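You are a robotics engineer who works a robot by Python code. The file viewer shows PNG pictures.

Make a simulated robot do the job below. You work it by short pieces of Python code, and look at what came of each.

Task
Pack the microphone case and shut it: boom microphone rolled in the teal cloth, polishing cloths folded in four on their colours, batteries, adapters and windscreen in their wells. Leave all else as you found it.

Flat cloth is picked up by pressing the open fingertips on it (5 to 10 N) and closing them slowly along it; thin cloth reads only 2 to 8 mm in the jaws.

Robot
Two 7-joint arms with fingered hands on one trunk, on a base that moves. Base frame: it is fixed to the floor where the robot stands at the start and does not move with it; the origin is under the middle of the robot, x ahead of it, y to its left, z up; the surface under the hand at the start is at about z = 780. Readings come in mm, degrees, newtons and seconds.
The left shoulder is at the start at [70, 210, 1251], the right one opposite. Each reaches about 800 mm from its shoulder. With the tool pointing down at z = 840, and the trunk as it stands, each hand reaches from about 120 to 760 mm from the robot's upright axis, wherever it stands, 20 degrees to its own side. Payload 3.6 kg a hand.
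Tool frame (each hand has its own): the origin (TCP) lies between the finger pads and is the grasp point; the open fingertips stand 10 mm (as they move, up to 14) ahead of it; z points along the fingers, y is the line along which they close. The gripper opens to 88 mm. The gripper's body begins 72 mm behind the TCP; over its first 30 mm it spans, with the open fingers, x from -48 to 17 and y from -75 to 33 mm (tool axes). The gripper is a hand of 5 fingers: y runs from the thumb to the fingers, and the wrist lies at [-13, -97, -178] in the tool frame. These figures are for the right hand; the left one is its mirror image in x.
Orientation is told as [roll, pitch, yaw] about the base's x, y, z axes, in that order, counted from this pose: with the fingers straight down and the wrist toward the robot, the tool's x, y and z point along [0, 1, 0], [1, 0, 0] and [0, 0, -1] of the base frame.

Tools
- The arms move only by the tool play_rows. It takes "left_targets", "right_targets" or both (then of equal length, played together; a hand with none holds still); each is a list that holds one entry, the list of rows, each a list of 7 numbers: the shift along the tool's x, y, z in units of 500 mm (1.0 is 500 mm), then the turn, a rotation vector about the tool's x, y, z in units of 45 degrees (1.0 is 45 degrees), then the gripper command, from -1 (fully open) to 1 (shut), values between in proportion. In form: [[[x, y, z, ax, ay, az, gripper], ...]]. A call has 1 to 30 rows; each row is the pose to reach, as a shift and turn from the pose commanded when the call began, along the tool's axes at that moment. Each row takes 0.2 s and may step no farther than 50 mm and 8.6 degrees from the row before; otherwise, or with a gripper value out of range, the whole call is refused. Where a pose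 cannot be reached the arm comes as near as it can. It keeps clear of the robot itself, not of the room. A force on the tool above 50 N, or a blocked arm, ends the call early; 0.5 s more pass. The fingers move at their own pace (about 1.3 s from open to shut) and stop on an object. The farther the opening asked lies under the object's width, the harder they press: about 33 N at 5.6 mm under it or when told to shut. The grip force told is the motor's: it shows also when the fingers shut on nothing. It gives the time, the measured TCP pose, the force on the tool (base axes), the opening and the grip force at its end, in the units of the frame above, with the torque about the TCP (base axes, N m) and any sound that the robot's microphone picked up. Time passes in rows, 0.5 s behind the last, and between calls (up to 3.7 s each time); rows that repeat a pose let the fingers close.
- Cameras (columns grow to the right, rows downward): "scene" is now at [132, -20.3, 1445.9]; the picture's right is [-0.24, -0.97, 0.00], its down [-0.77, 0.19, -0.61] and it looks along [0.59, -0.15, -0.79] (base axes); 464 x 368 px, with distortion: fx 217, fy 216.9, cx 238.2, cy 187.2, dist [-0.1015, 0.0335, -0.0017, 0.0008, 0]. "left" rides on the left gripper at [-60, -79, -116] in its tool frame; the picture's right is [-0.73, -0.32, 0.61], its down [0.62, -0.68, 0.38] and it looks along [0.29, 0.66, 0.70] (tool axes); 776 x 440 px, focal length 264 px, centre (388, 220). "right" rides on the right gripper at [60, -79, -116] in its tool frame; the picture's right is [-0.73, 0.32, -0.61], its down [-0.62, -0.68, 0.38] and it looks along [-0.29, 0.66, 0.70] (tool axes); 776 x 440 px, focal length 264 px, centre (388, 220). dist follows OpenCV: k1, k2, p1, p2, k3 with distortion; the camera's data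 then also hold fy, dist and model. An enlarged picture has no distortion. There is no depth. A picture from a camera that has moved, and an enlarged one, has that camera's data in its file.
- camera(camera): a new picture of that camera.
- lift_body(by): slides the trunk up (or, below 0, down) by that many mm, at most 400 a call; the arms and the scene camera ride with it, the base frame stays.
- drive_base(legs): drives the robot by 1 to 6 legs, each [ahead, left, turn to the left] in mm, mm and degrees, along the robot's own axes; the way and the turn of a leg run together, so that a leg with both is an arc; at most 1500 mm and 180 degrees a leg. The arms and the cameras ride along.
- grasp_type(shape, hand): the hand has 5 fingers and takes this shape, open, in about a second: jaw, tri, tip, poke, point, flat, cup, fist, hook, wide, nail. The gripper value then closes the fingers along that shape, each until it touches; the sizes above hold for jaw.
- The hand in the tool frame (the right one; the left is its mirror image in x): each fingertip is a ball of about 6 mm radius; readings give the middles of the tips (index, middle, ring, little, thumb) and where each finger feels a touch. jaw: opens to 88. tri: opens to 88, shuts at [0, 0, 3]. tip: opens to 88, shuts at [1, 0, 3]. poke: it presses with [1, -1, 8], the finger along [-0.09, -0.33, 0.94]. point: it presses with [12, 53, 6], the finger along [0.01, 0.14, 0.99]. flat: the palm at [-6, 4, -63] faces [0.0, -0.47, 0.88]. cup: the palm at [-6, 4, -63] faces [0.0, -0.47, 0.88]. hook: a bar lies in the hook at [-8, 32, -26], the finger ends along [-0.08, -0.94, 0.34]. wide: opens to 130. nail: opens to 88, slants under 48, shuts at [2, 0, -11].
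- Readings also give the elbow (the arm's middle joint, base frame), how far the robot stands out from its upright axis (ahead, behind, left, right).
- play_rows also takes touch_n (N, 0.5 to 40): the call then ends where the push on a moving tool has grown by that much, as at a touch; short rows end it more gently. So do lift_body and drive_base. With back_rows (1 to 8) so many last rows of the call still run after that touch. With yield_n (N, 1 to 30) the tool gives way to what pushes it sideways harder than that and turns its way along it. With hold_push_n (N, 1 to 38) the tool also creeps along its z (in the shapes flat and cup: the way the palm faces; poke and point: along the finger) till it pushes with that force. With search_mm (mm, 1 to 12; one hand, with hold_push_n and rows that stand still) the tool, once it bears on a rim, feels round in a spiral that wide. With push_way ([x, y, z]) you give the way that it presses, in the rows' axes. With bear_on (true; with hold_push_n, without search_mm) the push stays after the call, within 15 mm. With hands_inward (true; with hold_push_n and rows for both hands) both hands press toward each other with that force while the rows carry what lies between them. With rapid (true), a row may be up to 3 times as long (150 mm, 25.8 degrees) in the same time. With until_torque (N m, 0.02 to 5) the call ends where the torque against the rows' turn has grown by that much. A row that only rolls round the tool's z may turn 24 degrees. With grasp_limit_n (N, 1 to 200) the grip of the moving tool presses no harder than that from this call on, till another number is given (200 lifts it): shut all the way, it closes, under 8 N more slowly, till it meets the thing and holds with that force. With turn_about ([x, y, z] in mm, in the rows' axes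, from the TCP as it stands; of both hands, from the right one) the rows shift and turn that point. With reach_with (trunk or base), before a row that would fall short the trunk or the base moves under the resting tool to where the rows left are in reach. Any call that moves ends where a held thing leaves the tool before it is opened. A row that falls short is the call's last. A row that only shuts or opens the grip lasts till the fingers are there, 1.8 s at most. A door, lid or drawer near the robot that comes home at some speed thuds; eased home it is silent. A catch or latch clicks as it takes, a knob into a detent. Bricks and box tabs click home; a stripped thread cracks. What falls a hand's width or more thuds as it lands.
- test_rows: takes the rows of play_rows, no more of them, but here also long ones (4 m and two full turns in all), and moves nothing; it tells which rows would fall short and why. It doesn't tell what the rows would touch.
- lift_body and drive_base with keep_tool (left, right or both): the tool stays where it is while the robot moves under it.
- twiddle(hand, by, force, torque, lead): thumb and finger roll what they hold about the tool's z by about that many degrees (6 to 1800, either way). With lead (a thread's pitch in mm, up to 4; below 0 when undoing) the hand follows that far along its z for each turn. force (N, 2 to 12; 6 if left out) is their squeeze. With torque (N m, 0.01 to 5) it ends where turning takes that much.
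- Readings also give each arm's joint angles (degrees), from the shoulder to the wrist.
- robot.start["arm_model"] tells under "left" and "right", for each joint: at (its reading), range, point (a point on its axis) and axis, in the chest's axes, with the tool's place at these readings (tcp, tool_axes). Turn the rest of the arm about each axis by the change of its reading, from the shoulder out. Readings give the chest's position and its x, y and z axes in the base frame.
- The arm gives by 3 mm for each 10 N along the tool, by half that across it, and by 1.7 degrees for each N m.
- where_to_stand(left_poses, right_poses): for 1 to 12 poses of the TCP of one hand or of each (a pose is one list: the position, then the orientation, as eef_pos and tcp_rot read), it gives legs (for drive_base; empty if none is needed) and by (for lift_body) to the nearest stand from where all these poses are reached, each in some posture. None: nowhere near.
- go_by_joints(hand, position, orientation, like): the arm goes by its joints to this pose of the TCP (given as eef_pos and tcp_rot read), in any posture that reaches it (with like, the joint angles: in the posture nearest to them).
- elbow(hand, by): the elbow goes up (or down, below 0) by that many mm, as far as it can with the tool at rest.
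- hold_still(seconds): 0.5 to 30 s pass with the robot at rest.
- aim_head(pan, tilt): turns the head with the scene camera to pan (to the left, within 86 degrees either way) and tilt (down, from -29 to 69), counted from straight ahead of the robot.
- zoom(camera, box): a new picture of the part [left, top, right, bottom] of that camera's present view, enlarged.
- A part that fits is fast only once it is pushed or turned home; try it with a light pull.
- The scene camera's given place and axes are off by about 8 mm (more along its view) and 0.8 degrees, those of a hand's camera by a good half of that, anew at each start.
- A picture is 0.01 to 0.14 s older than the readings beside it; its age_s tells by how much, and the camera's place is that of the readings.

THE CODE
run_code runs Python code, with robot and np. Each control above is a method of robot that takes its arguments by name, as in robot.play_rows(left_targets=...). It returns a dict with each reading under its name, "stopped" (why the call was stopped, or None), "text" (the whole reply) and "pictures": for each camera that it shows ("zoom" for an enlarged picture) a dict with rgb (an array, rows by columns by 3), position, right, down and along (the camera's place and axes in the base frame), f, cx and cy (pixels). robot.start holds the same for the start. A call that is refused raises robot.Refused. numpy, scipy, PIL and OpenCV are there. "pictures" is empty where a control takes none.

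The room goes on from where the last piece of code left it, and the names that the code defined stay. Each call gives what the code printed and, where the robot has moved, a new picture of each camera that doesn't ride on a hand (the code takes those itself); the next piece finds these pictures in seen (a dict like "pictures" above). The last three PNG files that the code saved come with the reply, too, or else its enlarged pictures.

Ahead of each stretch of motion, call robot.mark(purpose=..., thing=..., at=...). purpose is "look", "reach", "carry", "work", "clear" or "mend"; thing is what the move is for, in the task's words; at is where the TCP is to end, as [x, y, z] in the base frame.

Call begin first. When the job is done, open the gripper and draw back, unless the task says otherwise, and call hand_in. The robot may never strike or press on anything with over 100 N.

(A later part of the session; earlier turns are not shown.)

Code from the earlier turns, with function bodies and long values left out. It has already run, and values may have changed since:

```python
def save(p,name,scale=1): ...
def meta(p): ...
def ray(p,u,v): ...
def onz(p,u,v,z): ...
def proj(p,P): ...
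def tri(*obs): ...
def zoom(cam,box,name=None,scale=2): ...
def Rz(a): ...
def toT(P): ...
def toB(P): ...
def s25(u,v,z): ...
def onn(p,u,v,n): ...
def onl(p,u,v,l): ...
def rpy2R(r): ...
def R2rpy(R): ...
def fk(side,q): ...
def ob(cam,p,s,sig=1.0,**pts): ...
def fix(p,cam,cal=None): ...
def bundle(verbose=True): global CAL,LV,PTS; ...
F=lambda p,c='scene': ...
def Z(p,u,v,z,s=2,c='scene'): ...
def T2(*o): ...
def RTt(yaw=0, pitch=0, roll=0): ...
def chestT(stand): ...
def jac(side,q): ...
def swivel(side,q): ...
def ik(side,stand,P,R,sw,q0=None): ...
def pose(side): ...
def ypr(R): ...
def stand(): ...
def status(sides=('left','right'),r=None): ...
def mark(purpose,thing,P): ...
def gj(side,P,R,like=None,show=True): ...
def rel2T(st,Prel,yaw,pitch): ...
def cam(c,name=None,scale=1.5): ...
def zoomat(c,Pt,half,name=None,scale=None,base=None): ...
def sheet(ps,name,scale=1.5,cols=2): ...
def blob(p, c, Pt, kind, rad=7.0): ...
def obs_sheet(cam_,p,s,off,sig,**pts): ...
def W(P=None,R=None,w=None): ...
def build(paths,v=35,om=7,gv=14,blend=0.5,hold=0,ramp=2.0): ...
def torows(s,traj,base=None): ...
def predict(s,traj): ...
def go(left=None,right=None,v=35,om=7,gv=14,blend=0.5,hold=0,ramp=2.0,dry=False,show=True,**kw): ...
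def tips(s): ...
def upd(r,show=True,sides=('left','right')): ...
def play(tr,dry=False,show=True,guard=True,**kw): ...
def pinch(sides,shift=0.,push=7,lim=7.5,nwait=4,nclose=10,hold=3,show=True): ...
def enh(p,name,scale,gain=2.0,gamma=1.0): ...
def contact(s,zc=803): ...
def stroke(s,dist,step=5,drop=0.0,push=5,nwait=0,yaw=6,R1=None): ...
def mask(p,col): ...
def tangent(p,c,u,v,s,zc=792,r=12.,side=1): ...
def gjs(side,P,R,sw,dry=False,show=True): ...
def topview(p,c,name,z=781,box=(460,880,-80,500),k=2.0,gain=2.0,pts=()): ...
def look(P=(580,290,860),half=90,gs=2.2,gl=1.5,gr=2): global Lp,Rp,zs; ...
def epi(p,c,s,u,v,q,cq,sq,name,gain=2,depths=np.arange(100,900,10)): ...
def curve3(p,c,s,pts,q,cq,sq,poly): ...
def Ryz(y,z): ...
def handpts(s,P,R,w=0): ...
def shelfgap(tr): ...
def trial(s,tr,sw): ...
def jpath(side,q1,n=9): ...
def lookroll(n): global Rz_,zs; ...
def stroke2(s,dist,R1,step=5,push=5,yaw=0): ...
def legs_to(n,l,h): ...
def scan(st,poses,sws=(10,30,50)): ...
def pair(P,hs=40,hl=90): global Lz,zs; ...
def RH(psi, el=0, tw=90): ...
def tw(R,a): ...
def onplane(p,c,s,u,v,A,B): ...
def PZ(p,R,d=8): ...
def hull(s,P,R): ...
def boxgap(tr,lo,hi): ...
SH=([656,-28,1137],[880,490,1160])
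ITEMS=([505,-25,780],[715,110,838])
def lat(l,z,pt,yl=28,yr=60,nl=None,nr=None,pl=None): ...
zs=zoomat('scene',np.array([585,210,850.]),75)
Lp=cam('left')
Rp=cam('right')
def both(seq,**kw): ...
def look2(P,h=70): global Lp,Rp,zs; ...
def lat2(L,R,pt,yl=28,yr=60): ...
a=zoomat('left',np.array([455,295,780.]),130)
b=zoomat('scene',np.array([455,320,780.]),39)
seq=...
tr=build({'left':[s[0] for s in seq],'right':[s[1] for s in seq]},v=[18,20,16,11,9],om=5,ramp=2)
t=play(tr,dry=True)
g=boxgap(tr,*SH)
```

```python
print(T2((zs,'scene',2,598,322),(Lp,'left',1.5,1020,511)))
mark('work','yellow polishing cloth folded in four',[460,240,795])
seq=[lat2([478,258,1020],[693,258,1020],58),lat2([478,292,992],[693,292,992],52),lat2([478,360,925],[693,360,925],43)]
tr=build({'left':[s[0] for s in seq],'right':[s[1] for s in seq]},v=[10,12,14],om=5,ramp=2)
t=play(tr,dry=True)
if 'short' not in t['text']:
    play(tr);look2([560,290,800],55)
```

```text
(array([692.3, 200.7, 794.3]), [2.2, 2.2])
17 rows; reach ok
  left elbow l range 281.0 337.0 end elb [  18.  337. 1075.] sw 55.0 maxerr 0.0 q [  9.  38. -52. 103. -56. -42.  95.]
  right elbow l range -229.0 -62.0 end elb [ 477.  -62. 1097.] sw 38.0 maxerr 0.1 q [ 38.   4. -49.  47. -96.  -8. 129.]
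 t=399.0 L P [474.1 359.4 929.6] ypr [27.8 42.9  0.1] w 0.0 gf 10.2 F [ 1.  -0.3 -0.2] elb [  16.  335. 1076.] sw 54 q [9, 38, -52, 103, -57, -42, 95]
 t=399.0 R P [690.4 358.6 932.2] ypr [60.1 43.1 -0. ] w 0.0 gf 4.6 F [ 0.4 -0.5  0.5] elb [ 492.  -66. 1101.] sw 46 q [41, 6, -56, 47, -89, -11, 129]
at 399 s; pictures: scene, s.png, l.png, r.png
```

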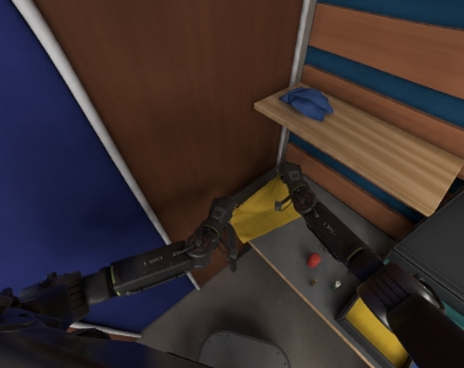

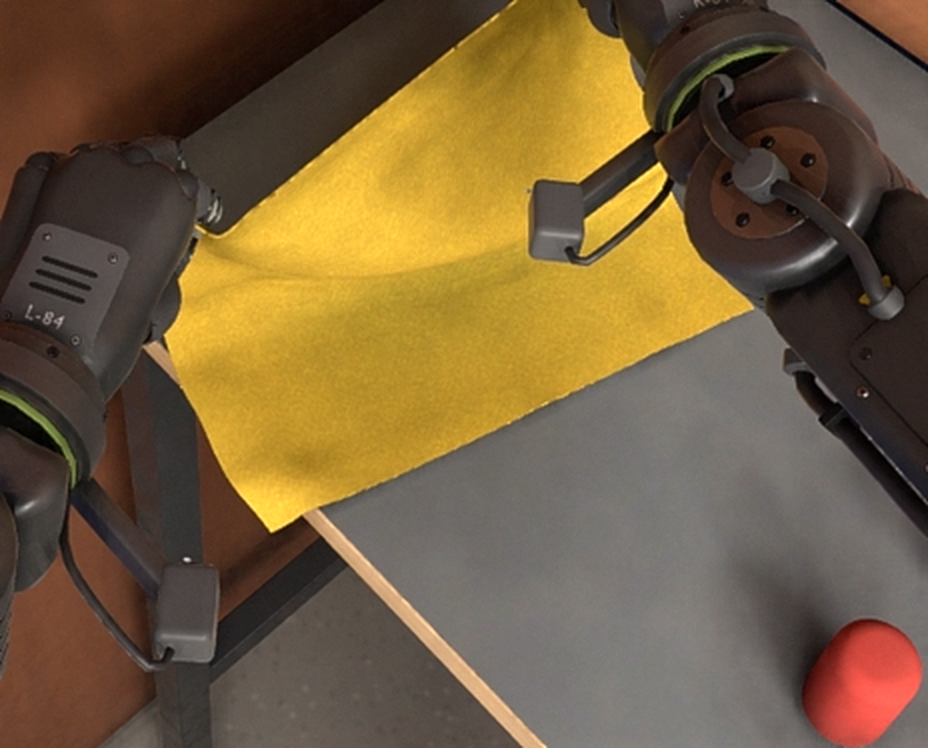

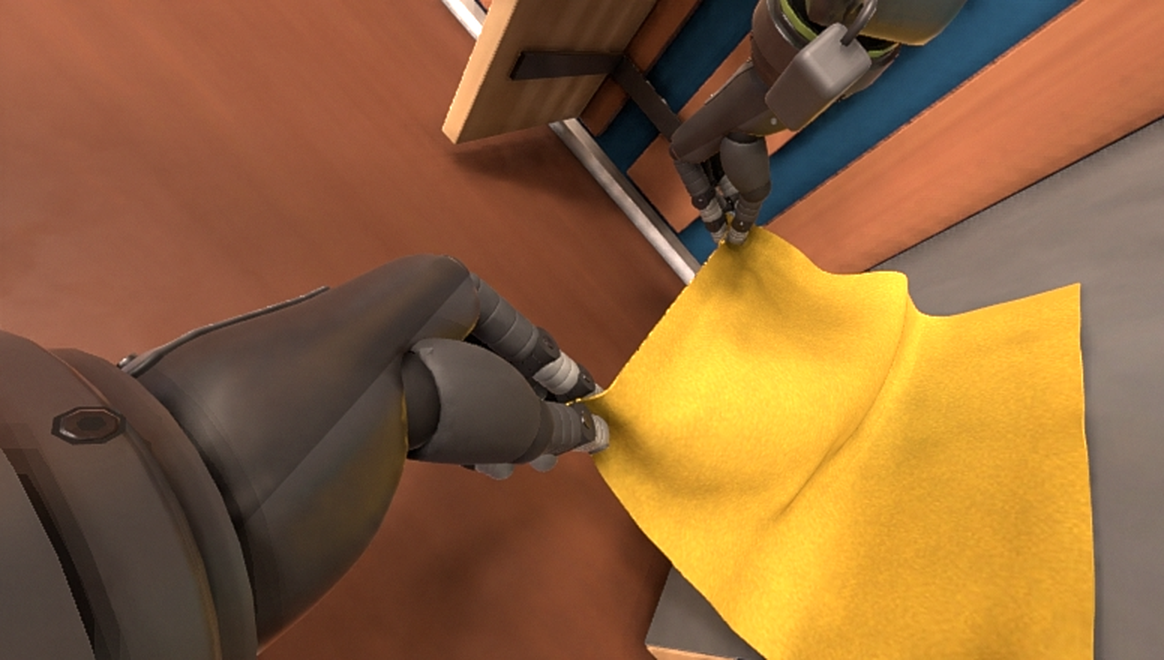

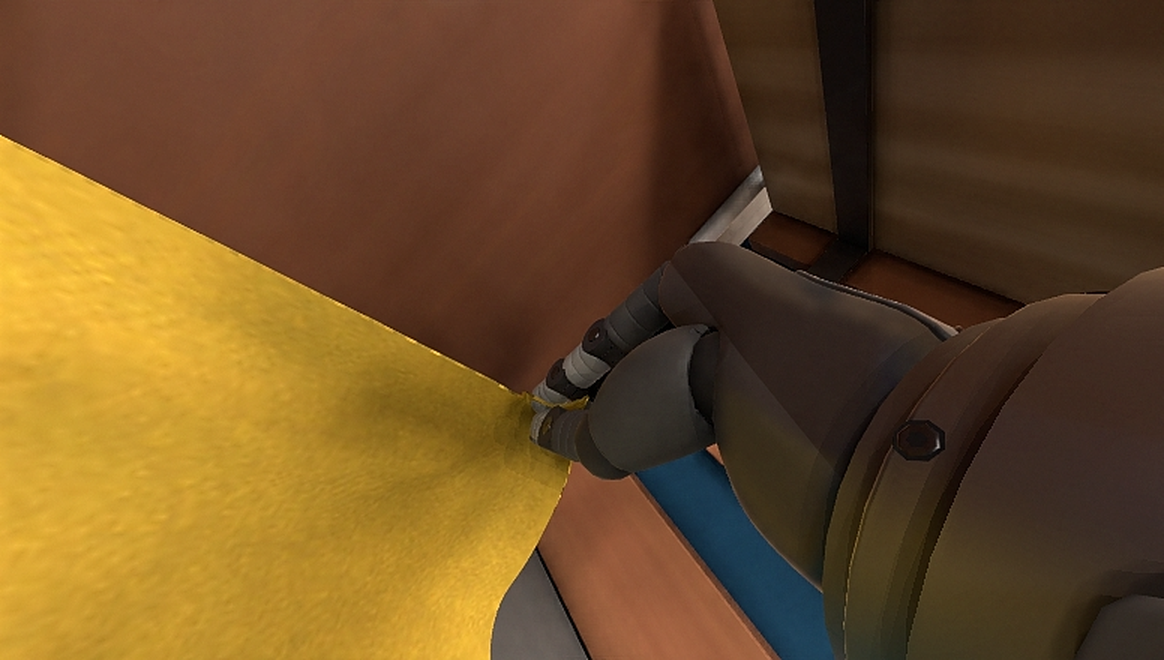

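```python
print([Z(zs,*uv,782)[:2].round().tolist() for uv in [(272,532),(320,507),(450,452),(600,380),(753,310)]],Z(Lp,1080,284,782,1.5,'left').round(),Z(Lp,930,316,782,1.5,'left').round(),Z(Lp,1092,655,782,1.5,'left').round())
print([Z(zs,*uv,780)[:2].round().tolist() for uv in [(245,505),(215,460),(185,400)]])
print(curve3(Lp,'left',1.5,[(600,470),(630,512),(670,562),(715,610),(760,655)],zs,'scene',2,[(197,245),(188,275),(178,310),(165,335),(175,375),(185,400),(215,460),(245,505),(272,532)]).round())
print(curve3(Lp,'left',1.5,[(765,232),(800,255),(830,272),(870,272),(905,275)],Rp,'right',1.5,[(570,462),(562,505),(540,550),(505,595),(492,630),(492,660)]).round())
a=zoomat('left',pose('left')[0],70);enh(a,'a.png',1.5,1.3)
b=zoomat('right',pose('right')[0],70);enh(b,'b.png',1.5,1.3)
```

```text
[[451.0, 292.0], [474.0, 286.0], [535.0, 268.0], [611.0, 249.0], [692.0, 227.0]] [690. 233. 782.] [720. 301. 782.] [491. 284. 782.]
[[451.0, 309.0], [455.0, 334.0], [463.0, 365.0]]
[[443. 337. 922.   0.]
 [414. 295. 931.   0.]
 [418. 301. 916.   1.]
 [424. 310. 895.   2.]
 [433. 322. 867.   3.]]
[[711. 348. 905.   0.]
 [730. 345. 870.   0.]
 [714. 332. 850.   0.]
 [717. 317. 836.  10.]
 [722. 311. 825.  30.]]
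at 399 s; pictures: a.png, b.png
```

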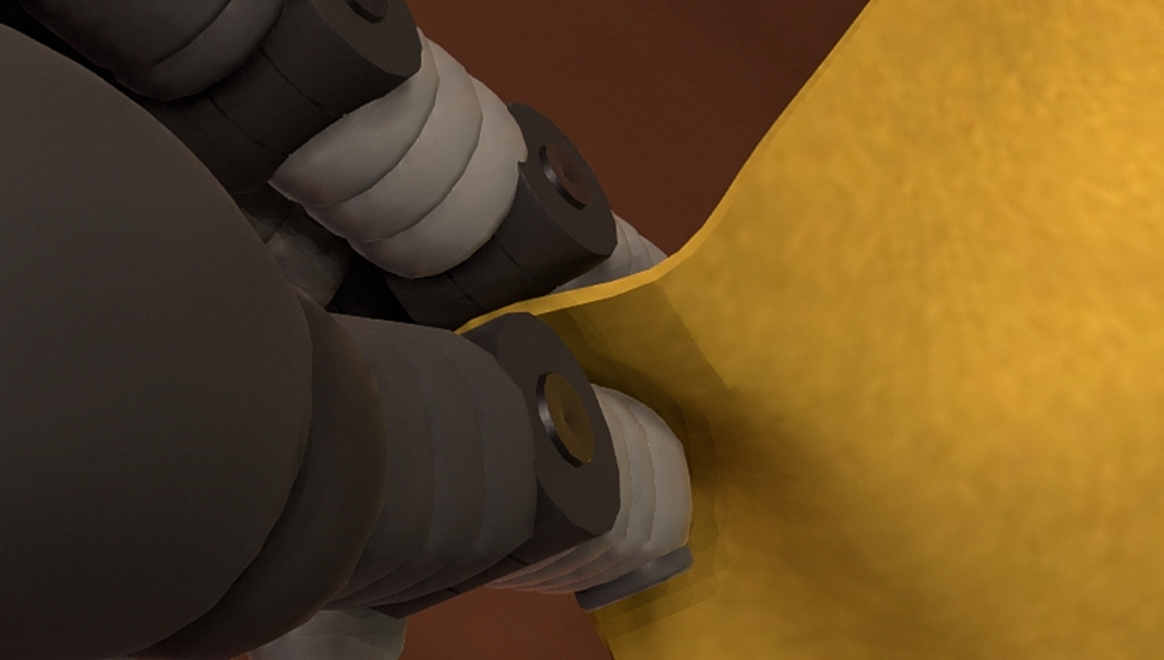

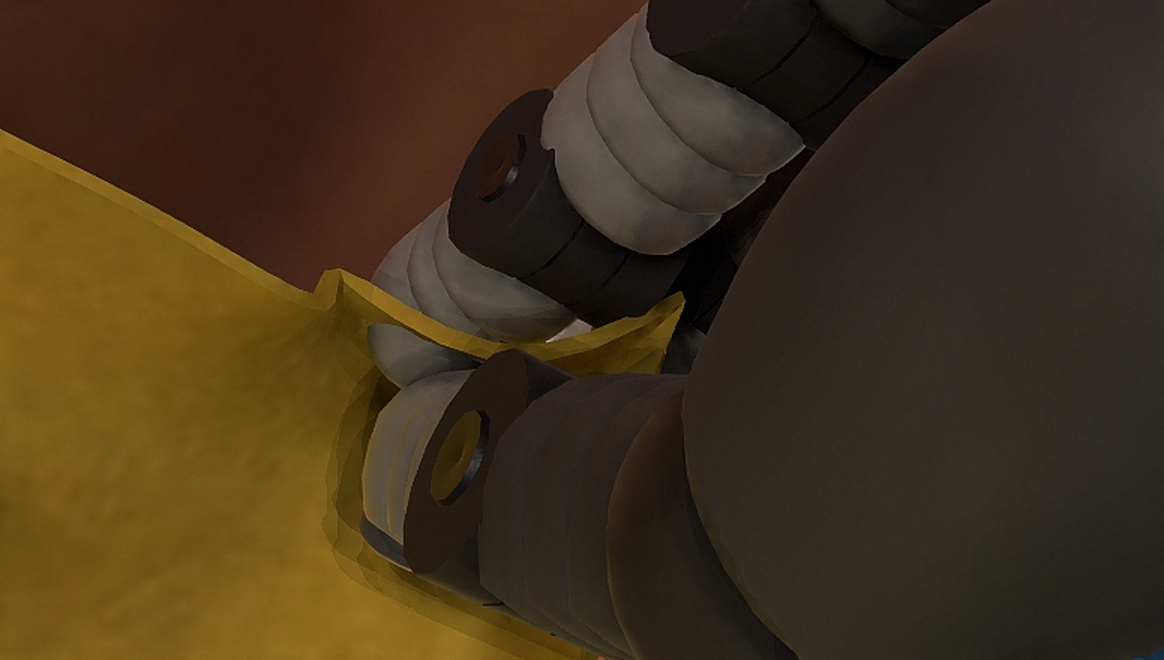

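```python
seq=[(PZ([478,418,884],RTt(22,40,0)),PZ([684,358,903],RTt(60,40,0))),(PZ([478,419,882],RTt(22,40,0)),PZ([684,358,901],RTt(60,40,0))),
     (PZ([472,318,796],RTt(26,40,0)),PZ([674,238,799],RTt(60,24,0)))]
tr=build({'left':[s[0] for s in seq],'right':[s[1] for s in seq]},v=[12,2,12],om=5,ramp=2,blend=0.3)
t=play(tr,dry=True);print(boxgap(tr,[0,492,700],[900,600,1500]),boxgap(tr,*ITEMS));print([round(np.linalg.norm(a[0]+8*a[1][:,2]-b[0]-8*b[1][:,2])) for a,b in zip(tr['left'],tr['right'])])
if 'short' not in t['text'] and boxgap(tr,[0,492,700],[900,600,1500])['left']>=12:
    play(tr);look2([540,320,800],55)
```

```text
22 rows; reach ok
  left elbow l range 278.0 353.0 end elb [  46.  278. 1038.] sw 44.0 maxerr 0.0 q [  6.  25. -54.  77. -85. -37. 120.]
  right elbow l range -137.0 -62.0 end elb [ 508. -137. 1093.] sw 69.0 maxerr 0.0 q [ 38.  20. -74.  55. -43. -12.  99.]
{'left': 24, 'right': 109} {'left': 140, 'right': 19}
[214, 213, 212, 212, 213, 214, 215, 216, 216, 216, 216, 216, 216, 216, 216, 216, 216, 217, 217, 217, 217, 217]
 t=404.7 L P [467.7 314.6 803.2] ypr [26.1 40.2 -0.1] w 0.0 gf 10.6 F [ 0.4  0.  -0.9] elb [  49.  275. 1041.] sw 44 q [6, 24, -54, 76, -86, -37, 120]
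 t=404.7 R P [671.5 233.  804.6] ypr [59.8 23.7  0. ] w 0.0 gf 4.9 F [ 0.9 -0.  -0.5] elb [ 510. -140. 1097.] sw 70 q [38, 20, -74, 54, -43, -12, 100]
at 405 s; pictures: scene, s.png, l.png, r.png
```

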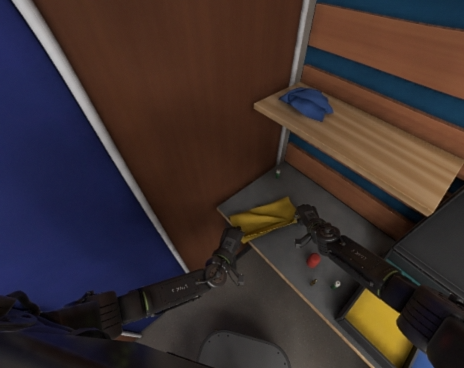

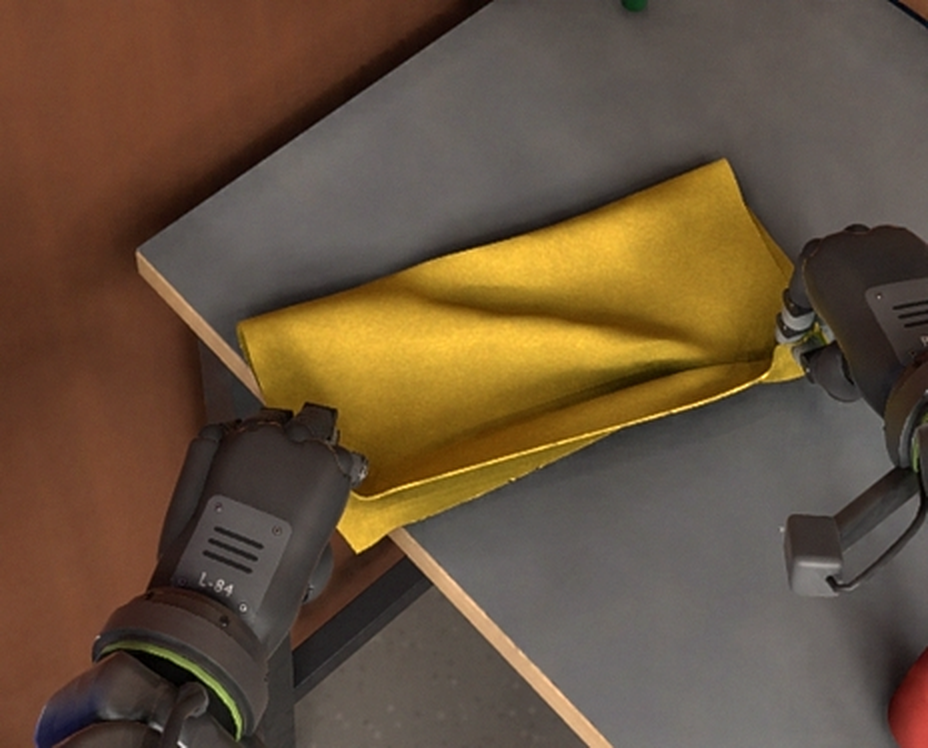

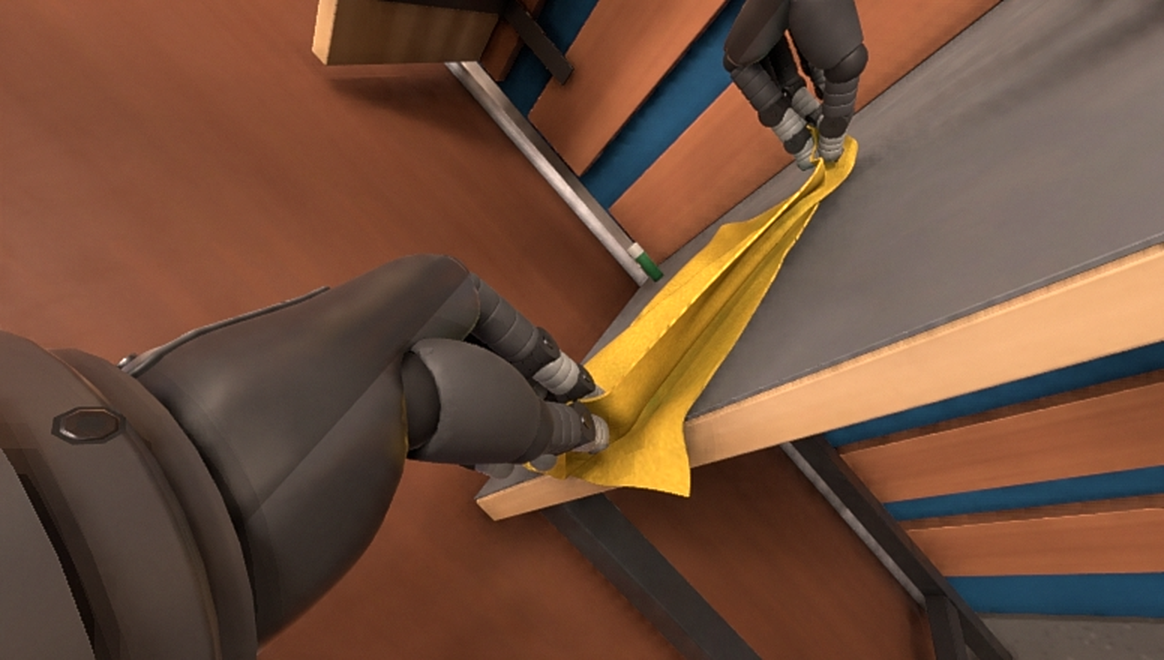

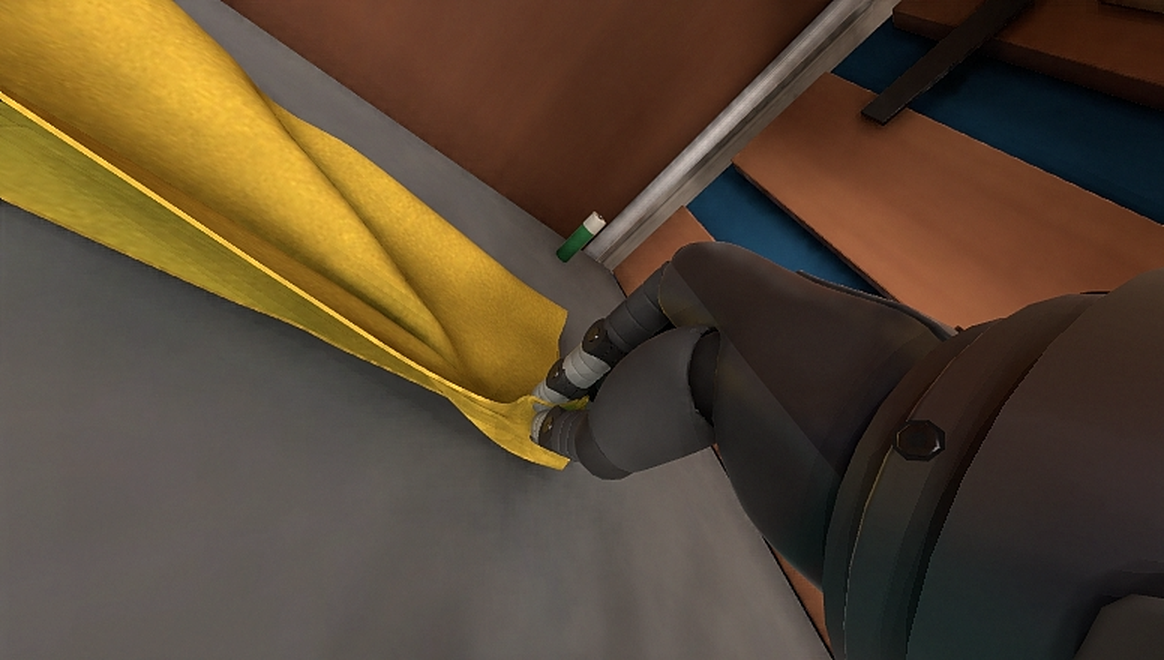

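```python
for z in (782,790): print(z,[Z(zs,*uv,z)[:2].round().tolist() for uv in [(238,324),(250,362),(265,400),(400,272),(560,222),(725,160)]])
print('edge',Z(zs,138,253,780.2).round(1),Z(zs,245,360,780.2).round(1),Z(zs,403,528,780.2).round(1))
print('D',T2((zs,'scene',2,357,553),(Lp,'left',1.5,690,497)))
a=zoomat('left',np.array([465,340,785.]),100);enh(a,'a.png',1.5,1.3)
b=zoomat('scene',np.array([465,360,780.]),39);enh(b,'b.png',2,1.8)
```

```text
782 [[483.0, 411.0], [474.0, 392.0], [467.0, 372.0], [559.0, 383.0], [636.0, 353.0], [725.0, 325.0]]
790 [[480.0, 407.0], [472.0, 388.0], [465.0, 369.0], [555.0, 379.0], [632.0, 350.0], [719.0, 322.0]]
edge [472.2 474.1 780.2] [473.9 395.  780.2] [473.2 286.5 780.2]
D (array([456.6, 296.9, 761.2]), [0.3, 0.3])
at 405 s; pictures: a.png, b.png
```

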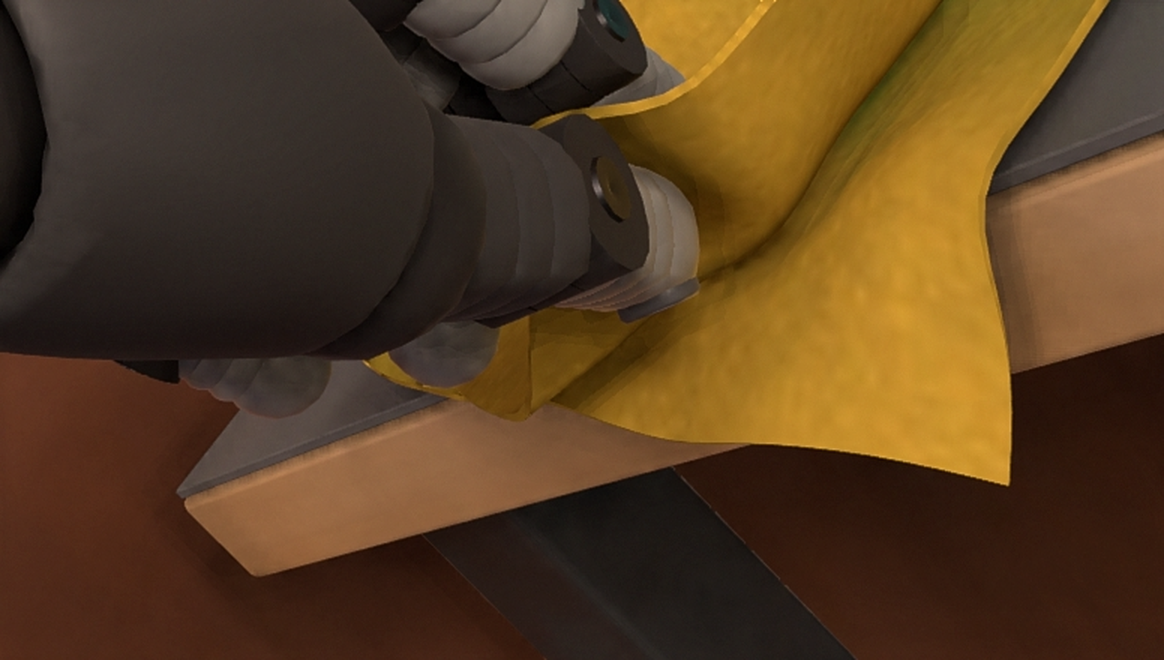

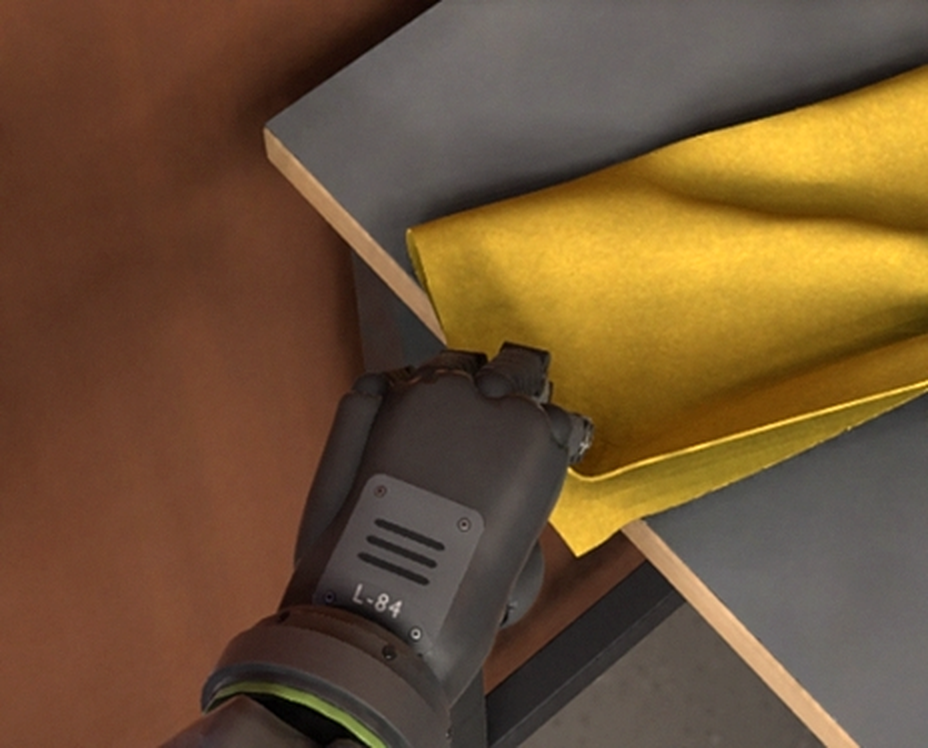

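```python
PL_,RL_=pose('left');PR_,RR_=pose('right')
PL1=PL_+[3,-7,-3];PR1=PR_+[-1,-5,-1]
go(left=[W(PL1)],right=[W(PR1)],v=5,show=False)
mark('clear','yellow polishing cloth',PR1+[-20,-35,40])
dl=np.array([-.9,-.44,0]);dr=np.array([-.5,-.87,0])
go(left=[W(PL1+dl*3+[0,0,3],None,14),W(PL1+dl*14+[0,0,6],None,30),W(PL1+dl*38+[0,0,16],None,36)],
   right=[W(PR1+dr*2+[0,0,2],None,14),W(PR1+dr*10+[0,0,7],None,30),W(PR1+dr*26+[0,0,24],None,36)],v=[5,9,14],gv=10)
look2([540,320,800],55)
```

```text
t=408.8 L P [436.1 289.8 816.4] ypr [26.1 40.2 -0.1] w 36.4 gf 0.0 F [-1.3  0.3  0.3] elb [  15.  277. 1043.] sw 42 q [1, 28, -55, 86, -83, -41, 115]
 t=408.8 R P [656.9 205.1 827.7] ypr [59.8 23.7  0. ] w 36.0 gf 0.1 F [-0.1 -1.1  0. ] elb [ 529. -182. 1109.] sw 78 q [39, 29, -81, 70, -32, -20, 95]
at 409 s; pictures: scene, s.png, l.png, r.png
```

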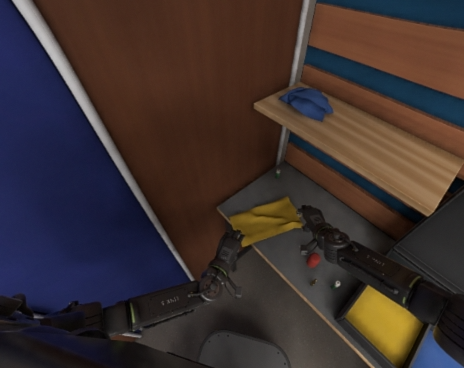

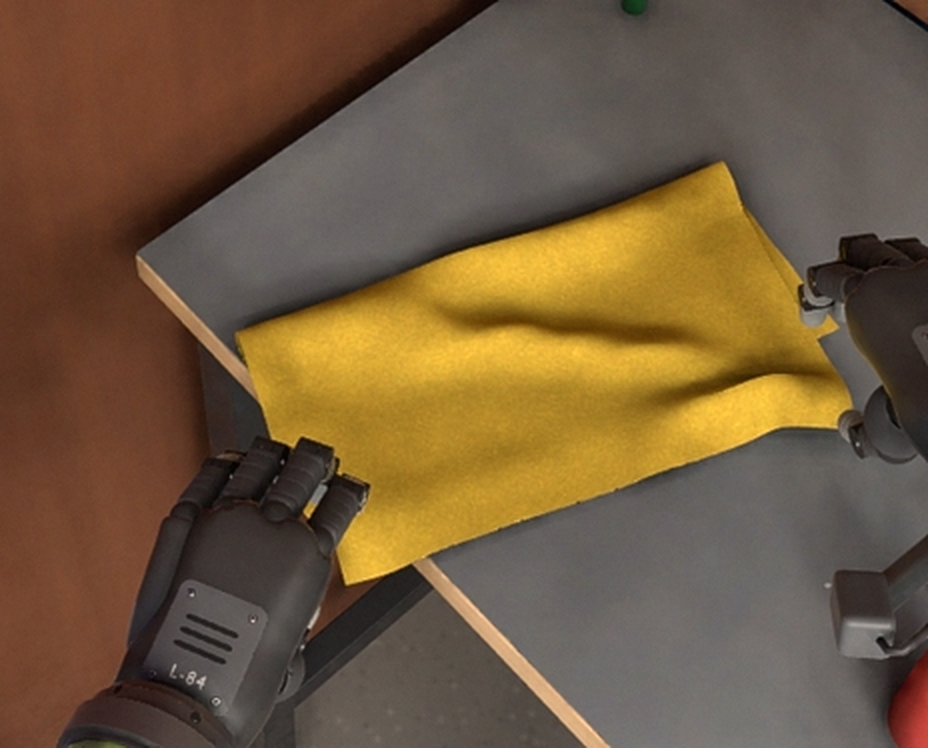

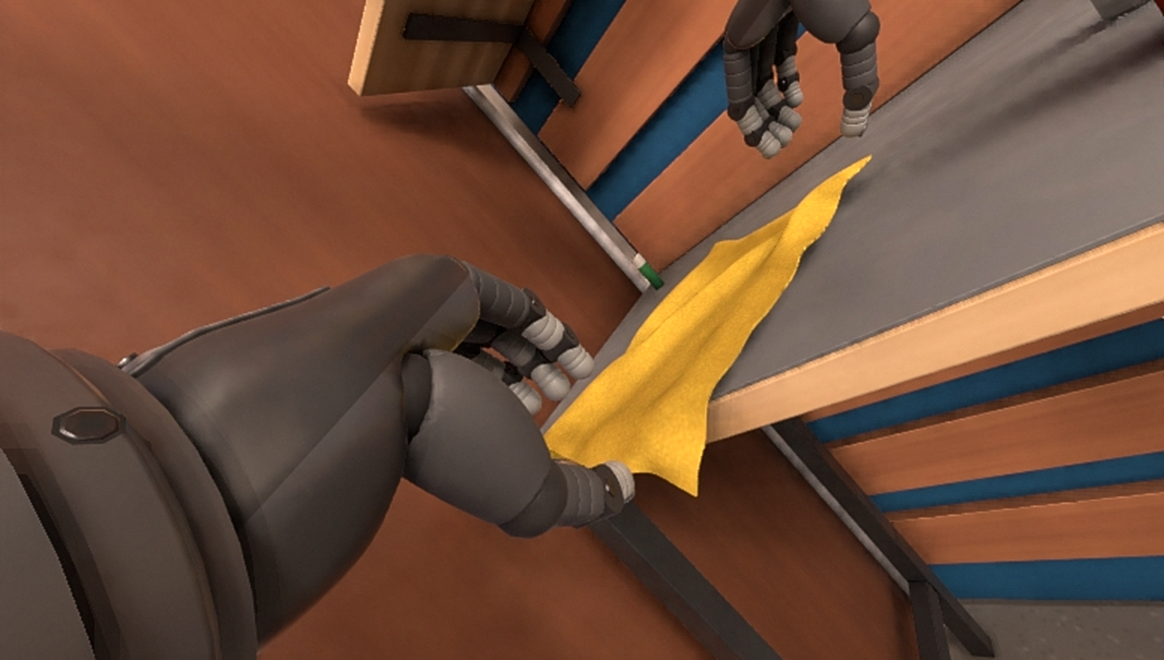

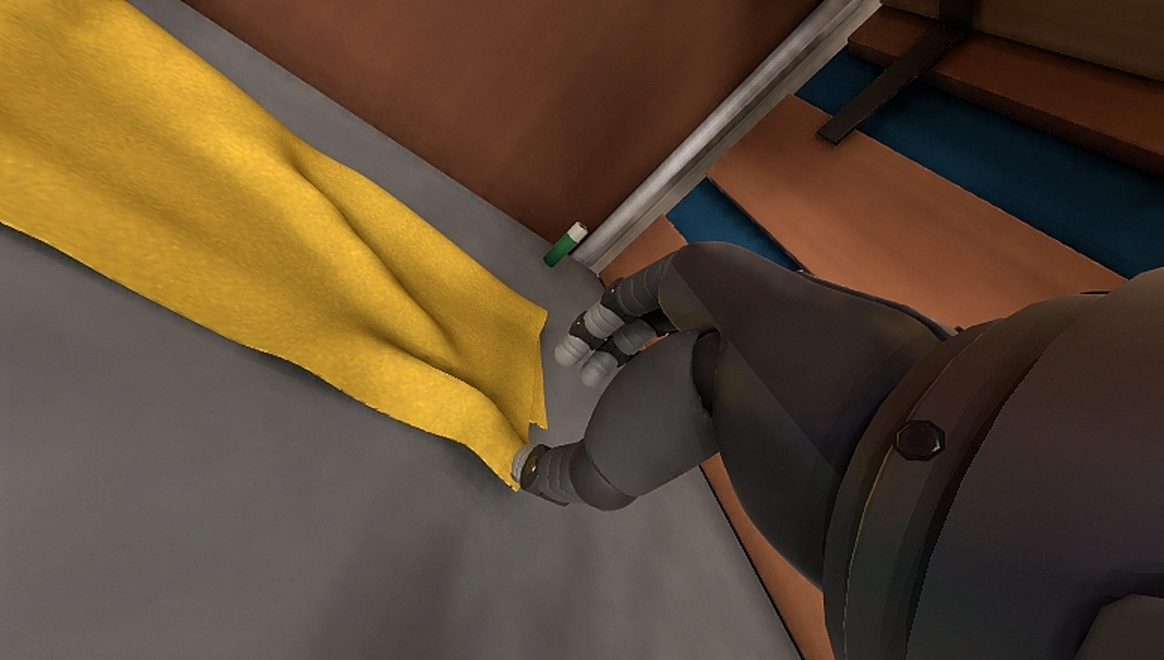

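```python
RR2=RTt(40,48,0);RL2=RTt(5,35,2)
tr=build({'right':[W([620,190,880],RTt(58,28,0),44),W([500,205,875],RTt(50,38,0),56),W([425,255,805],RR2,62)],
          'left':[W([425,330,835],RTt(18,38,0),44),W([445,385,835],RTt(8,36,2),54),W([470,392,812],RL2,56)]},v=[20,28,22])
t=play(tr,dry=True);print(boxgap(tr,[0,492,700],[900,600,1500]),boxgap(tr,*ITEMS));print(predict('right',tr['right'])[::3].round())
```

```text
15 rows; reach ok
  right elbow l range -221.0 -101.0 end elb [ 353. -101. 1030.] sw 29.0 maxerr 0.0 q [ 15.  -2. -85.  54. -78. -71. 122.]
  left elbow l range 281.0 370.0 end elb [  66.  370. 1096.] sw 83.0 maxerr 0.0 q [  25.   39.  -70.   70. -109.  -21.  159.]
{'right': 212, 'left': 50} {'right': 18, 'left': 162}
[[ 532. -183. 1112.   78.    0.   40.   30.  -82.   73.  -31.  -21.   95.]
 [ 536. -217. 1119.   77.    0.   38.   37.  -82.   89.  -31.  -32.   93.]
 [ 495. -217. 1081.   62.    0.   27.   32.  -80.   96.  -46.  -48.   96.]
 [ 439. -187. 1045.   43.    0.   19.   20.  -82.   89.  -62.  -60.  103.]
 [ 378. -128. 1029.   32.    0.   16.    5.  -84.   65.  -75.  -68.  116.]]
at 409 s; pictures: scene
```

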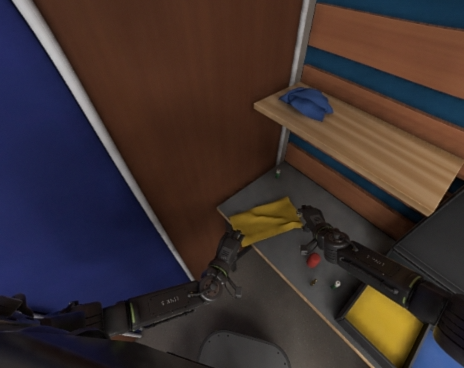

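```python
mark('reach','yellow polishing cloth',[462,304,786])
play(tr)
zs=zoomat('scene',np.array([470,340,780.]),42);enh(zs,'s.png',2,1.8)
Rp=zoomat('right',np.array([465,330,775.]),170);enh(Rp,'r.png',1.5,1.4)
Lp=zoomat('left',np.array([470,350,775.]),230);enh(Lp,'l.png',1.5,1.4);print(tips('left').round(),tips('right').round())
```

```text
t=413.0 R P [426.  255.1 803.6] ypr [40.2 48.  -0.3] w 60.5 gf 0.0 F [0.1 0.3 0.3] elb [ 352. -101. 1030.] sw 28 q [15, -2, -84, 53, -79, -70, 122]
 t=413.0 L P [469.4 394.5 810.6] ypr [ 4.9 35.2  1.8] w 53.6 gf 0.0 F [0.1 0.3 0.7] elb [  68.  368. 1097.] sw 83 q [25, 39, -71, 70, -109, -22, 160]
[[498. 393. 827.]
 [497. 406. 828.]
 [495. 419. 831.]
 [489. 432. 840.]
 [443. 393. 789.]] [[442. 276. 828.]
 [452. 265. 829.]
 [460. 253. 831.]
 [463. 239. 840.]
 [409. 240. 774.]]
at 413 s; pictures: scene, s.png, r.png, l.png
```

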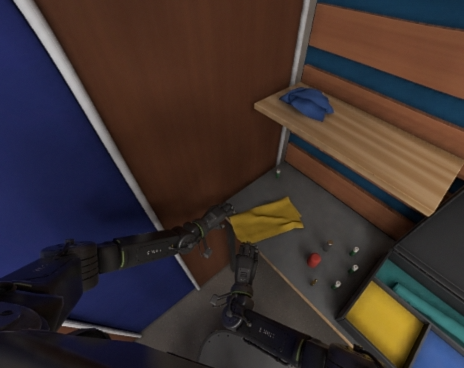

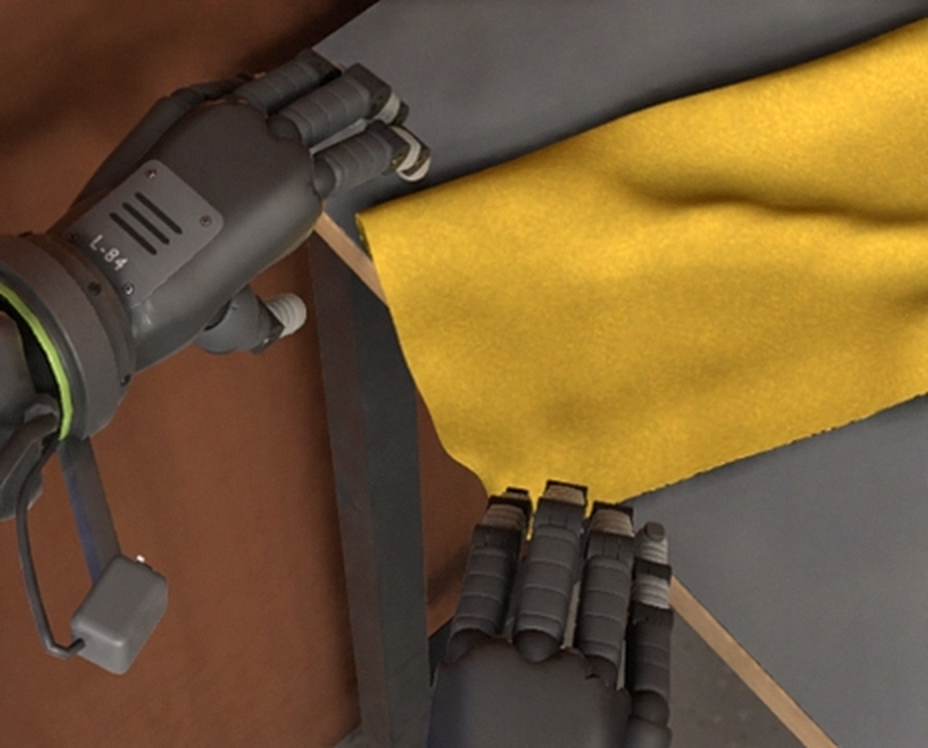

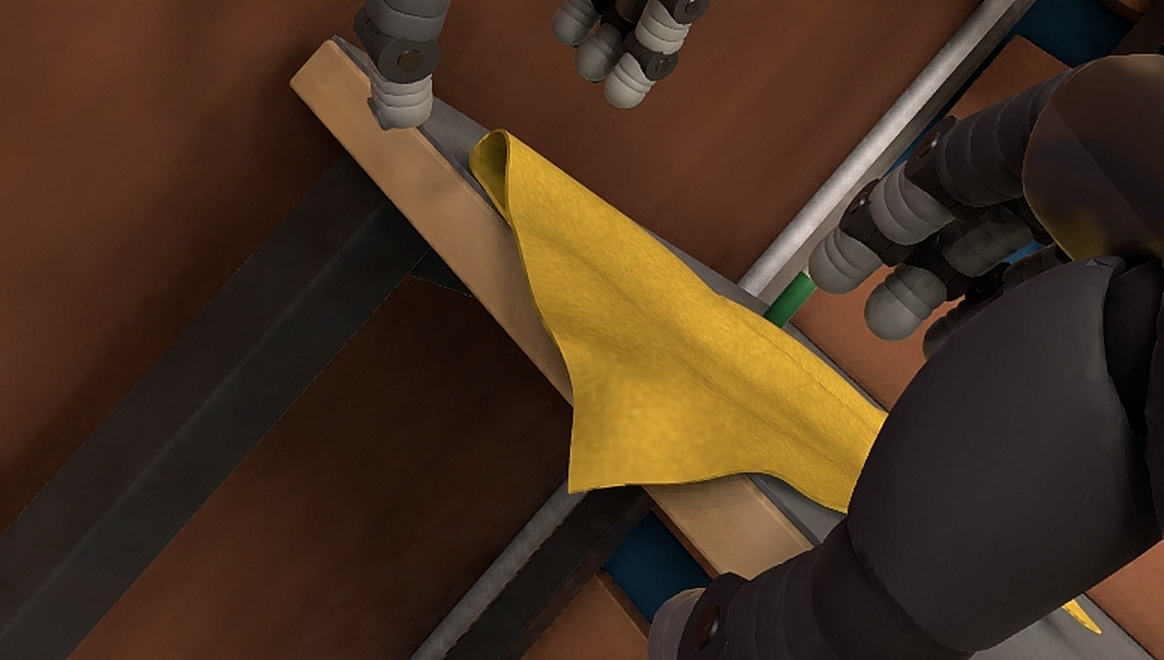

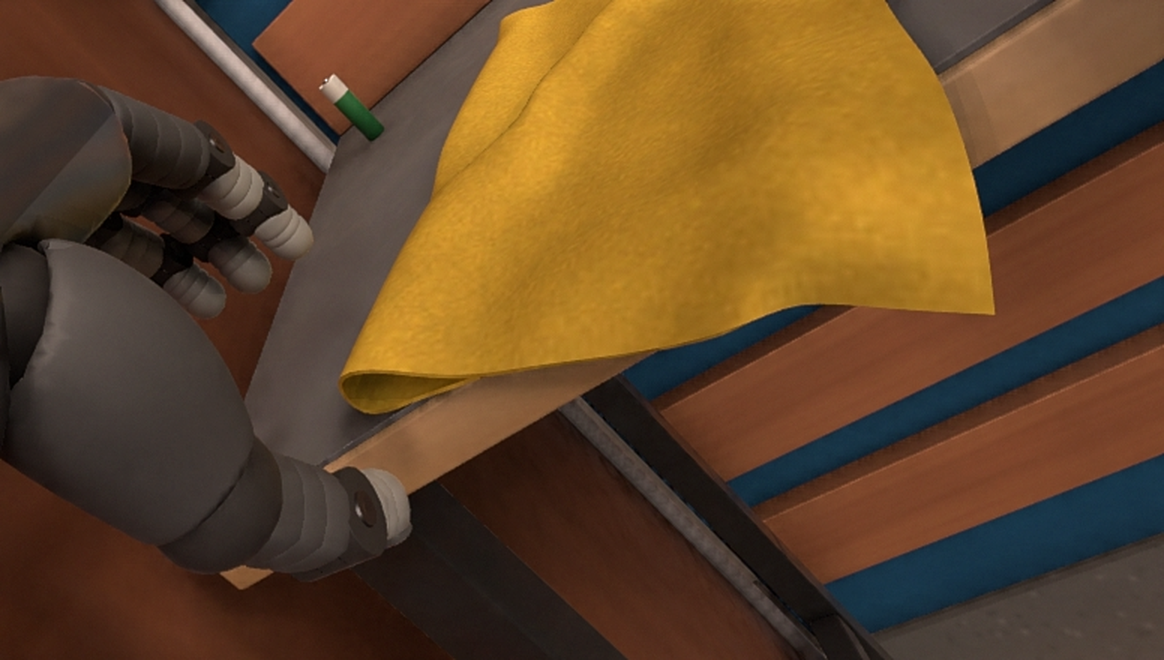

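```python
print('A',T2((Rp,'right',1.5,569,493),(Lp,'left',1.5,995,314)))
print('M',T2((Rp,'right',1.5,497,130),(Lp,'left',1.5,341,380),(zs,'scene',2,357,215)))
print('Mbot',T2((Rp,'right',1.5,471,163),(Lp,'left',1.5,372,412)))
print(curve3(Lp,'left',1.5,[(400,373),(480,375),(600,358),(720,330),(810,303),(900,308)],Rp,'right',1.5,[(505,133),(508,180),(512,225),(535,300),(562,355),(573,400),(569,493)]).round())
print('table',Z(Lp,330,466,780.2,1.5,'left').round(1),Z(Lp,945,72,780.2,1.5,'left').round(1),Z(Rp,335,40,780.2,1.5,'right').round(1),Z(Rp,810,545,780.2,1.5,'right').round(1))
print('fold',[Z(zs,*uv,790)[:2].round().tolist() for uv in [(400,197),(470,175),(560,145)]])
```

```text
A (array([450.6, 296.5, 752.7]), [0.0, 0.0])
M (array([476.7, 403.5, 793.1]), [0.2, 0.4, 0.3])
Mbot (array([479. , 405. , 780.3]), [0.1, 0.1])
[[474. 389. 788.   0.]
 [459. 369. 786.   0.]
 [457. 348. 776.   0.]
 [454. 328. 772.   0.]
 [458. 315. 764.   0.]
 [451. 306. 761.   0.]]
table [468.8 418.1 780.2] [470.5 277.2 780.2] [463.7 461.5 780.2] [458.7 251.7 780.2]
fold [[494.0, 401.0], [518.0, 392.0], [550.0, 380.0]]
at 413 s; pictures: none, as the robot has not moved
```

```python
P,R=pose('left')
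go(left=[W([479,387,780],R,54)],v=12,show=False)
go(left=[W([479,387,768])],v=3,touch_n=2)
P,R=pose('left');print(tips('left').round(1))
pw=(R.T@np.array([0,0,-1.])).tolist()
play({'left':[(P+[-3*k,0,0],R,54) for k in range(1,9)]},hold_push_n=3,push_way=pw)
print(tips('left').round(1))
Rp=zoomat('right',np.array([465,360,775.]),140);enh(Rp,'r.png',1.5,1.4)
Lp=zoomat('left',np.array([470,370,775.]),200);enh(Lp,'l.png',1.5,1.4)
```

```text
STOPPED: stopped in row 7 (left hand): the force on the tool changed by as much as was asked; the commanded pose now lies on the row's line, as far along as the tool got
 t=416.5 L P [477.7 387.2 770.5] ypr [ 4.9 35.3  1.9] w 53.6 gf 0.0 F [ 0.  -0.7  1.6] elb [ 106.  351. 1085.] sw 87 q [29, 31, -79, 54, -115, -29, 170]
[[506.1 385.5 786.7]
 [506.4 399.2 788.2]
 [501.4 411.7 789.7]
 [497.4 424.6 799.7]
 [451.1 386.  749. ]]
 t=418.8 L P [454.2 387.7 769.3] ypr [ 5.2 35.3  1.8] w 54.6 gf 0.0 F [1.7 0.4 3.7] elb [  86.  356. 1086.] sw 90 q [26, 34, -78, 58, -114, -30, 168]
[[484.8 385.9 785.5]
 [482.8 399.8 787. ]
 [477.8 412.3 788.5]
 [473.7 425.2 798.5]
 [427.6 386.3 747.8]]
at 419 s; pictures: scene, r.png, l.png
```

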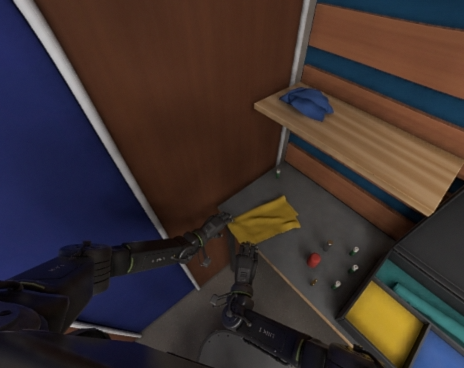

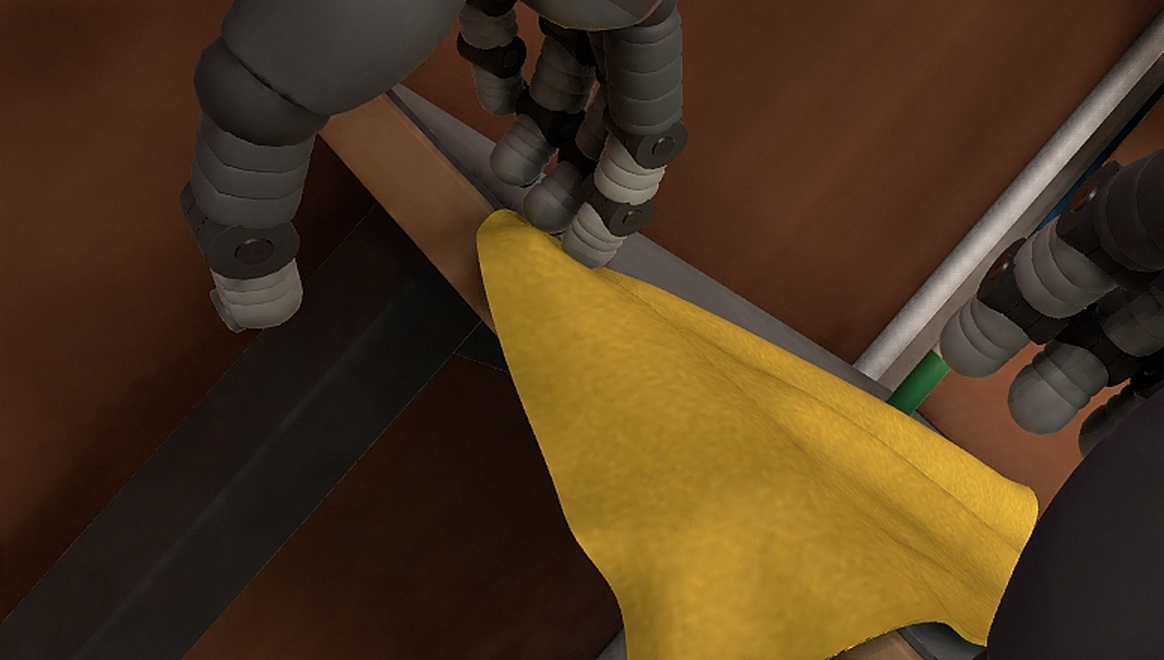

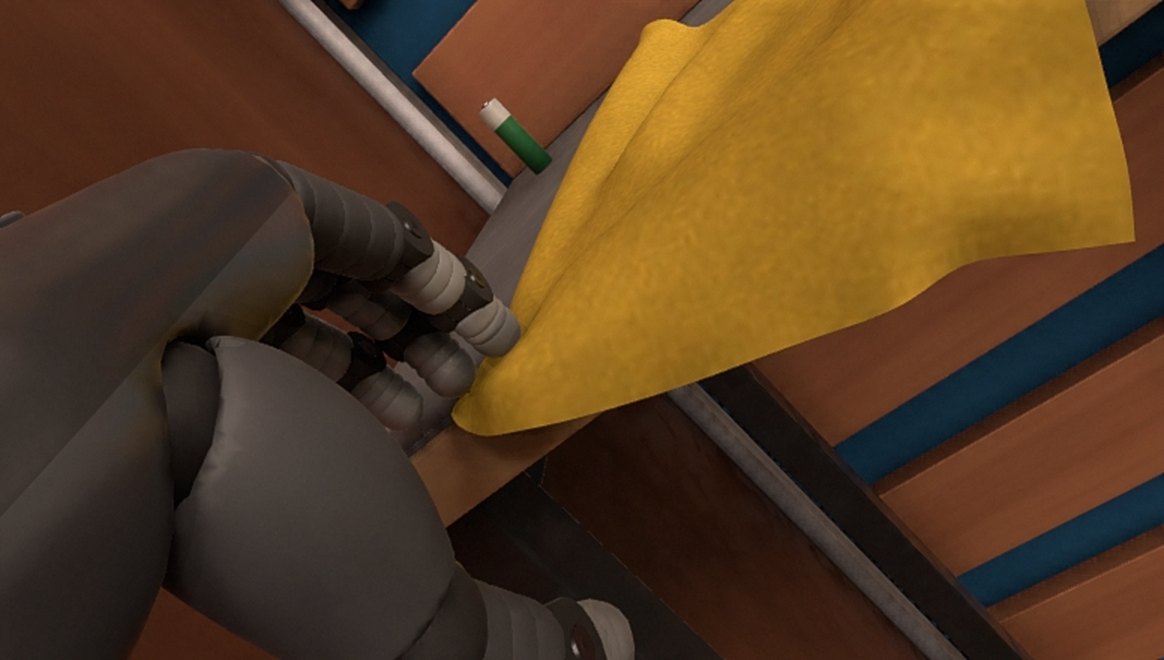

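```python
print('M',T2((Rp,'right',1.5,485,215),(Lp,'left',1.5,452,416)))
print(curve3(Lp,'left',1.5,[(470,432),(500,435),(600,412),(750,362),(900,303),(970,262)],Rp,'right',1.5,[(490,212),(477,235),(487,290),(510,370),(540,450),(572,530),(615,590),(628,660)]).round())
R2=zoomat('right',np.array([450,310,760.]),140);enh(R2,'r.png',1.5,1.4)
zs=zoomat('scene',np.array([470,340,780.]),42);enh(zs,'s.png',2,1.8)
```

```text
M (array([468.6, 405.1, 777.3]), [1.5, 1.5])
[[470. 406. 773.   0.]
 [475. 404. 766.   0.]
 [478. 384. 755.   0.]
 [536. 366. 716.   0.]
 [503. 324. 723.   0.]
 [474. 309. 737.   2.]]
at 419 s; pictures: r.png, s.png
```

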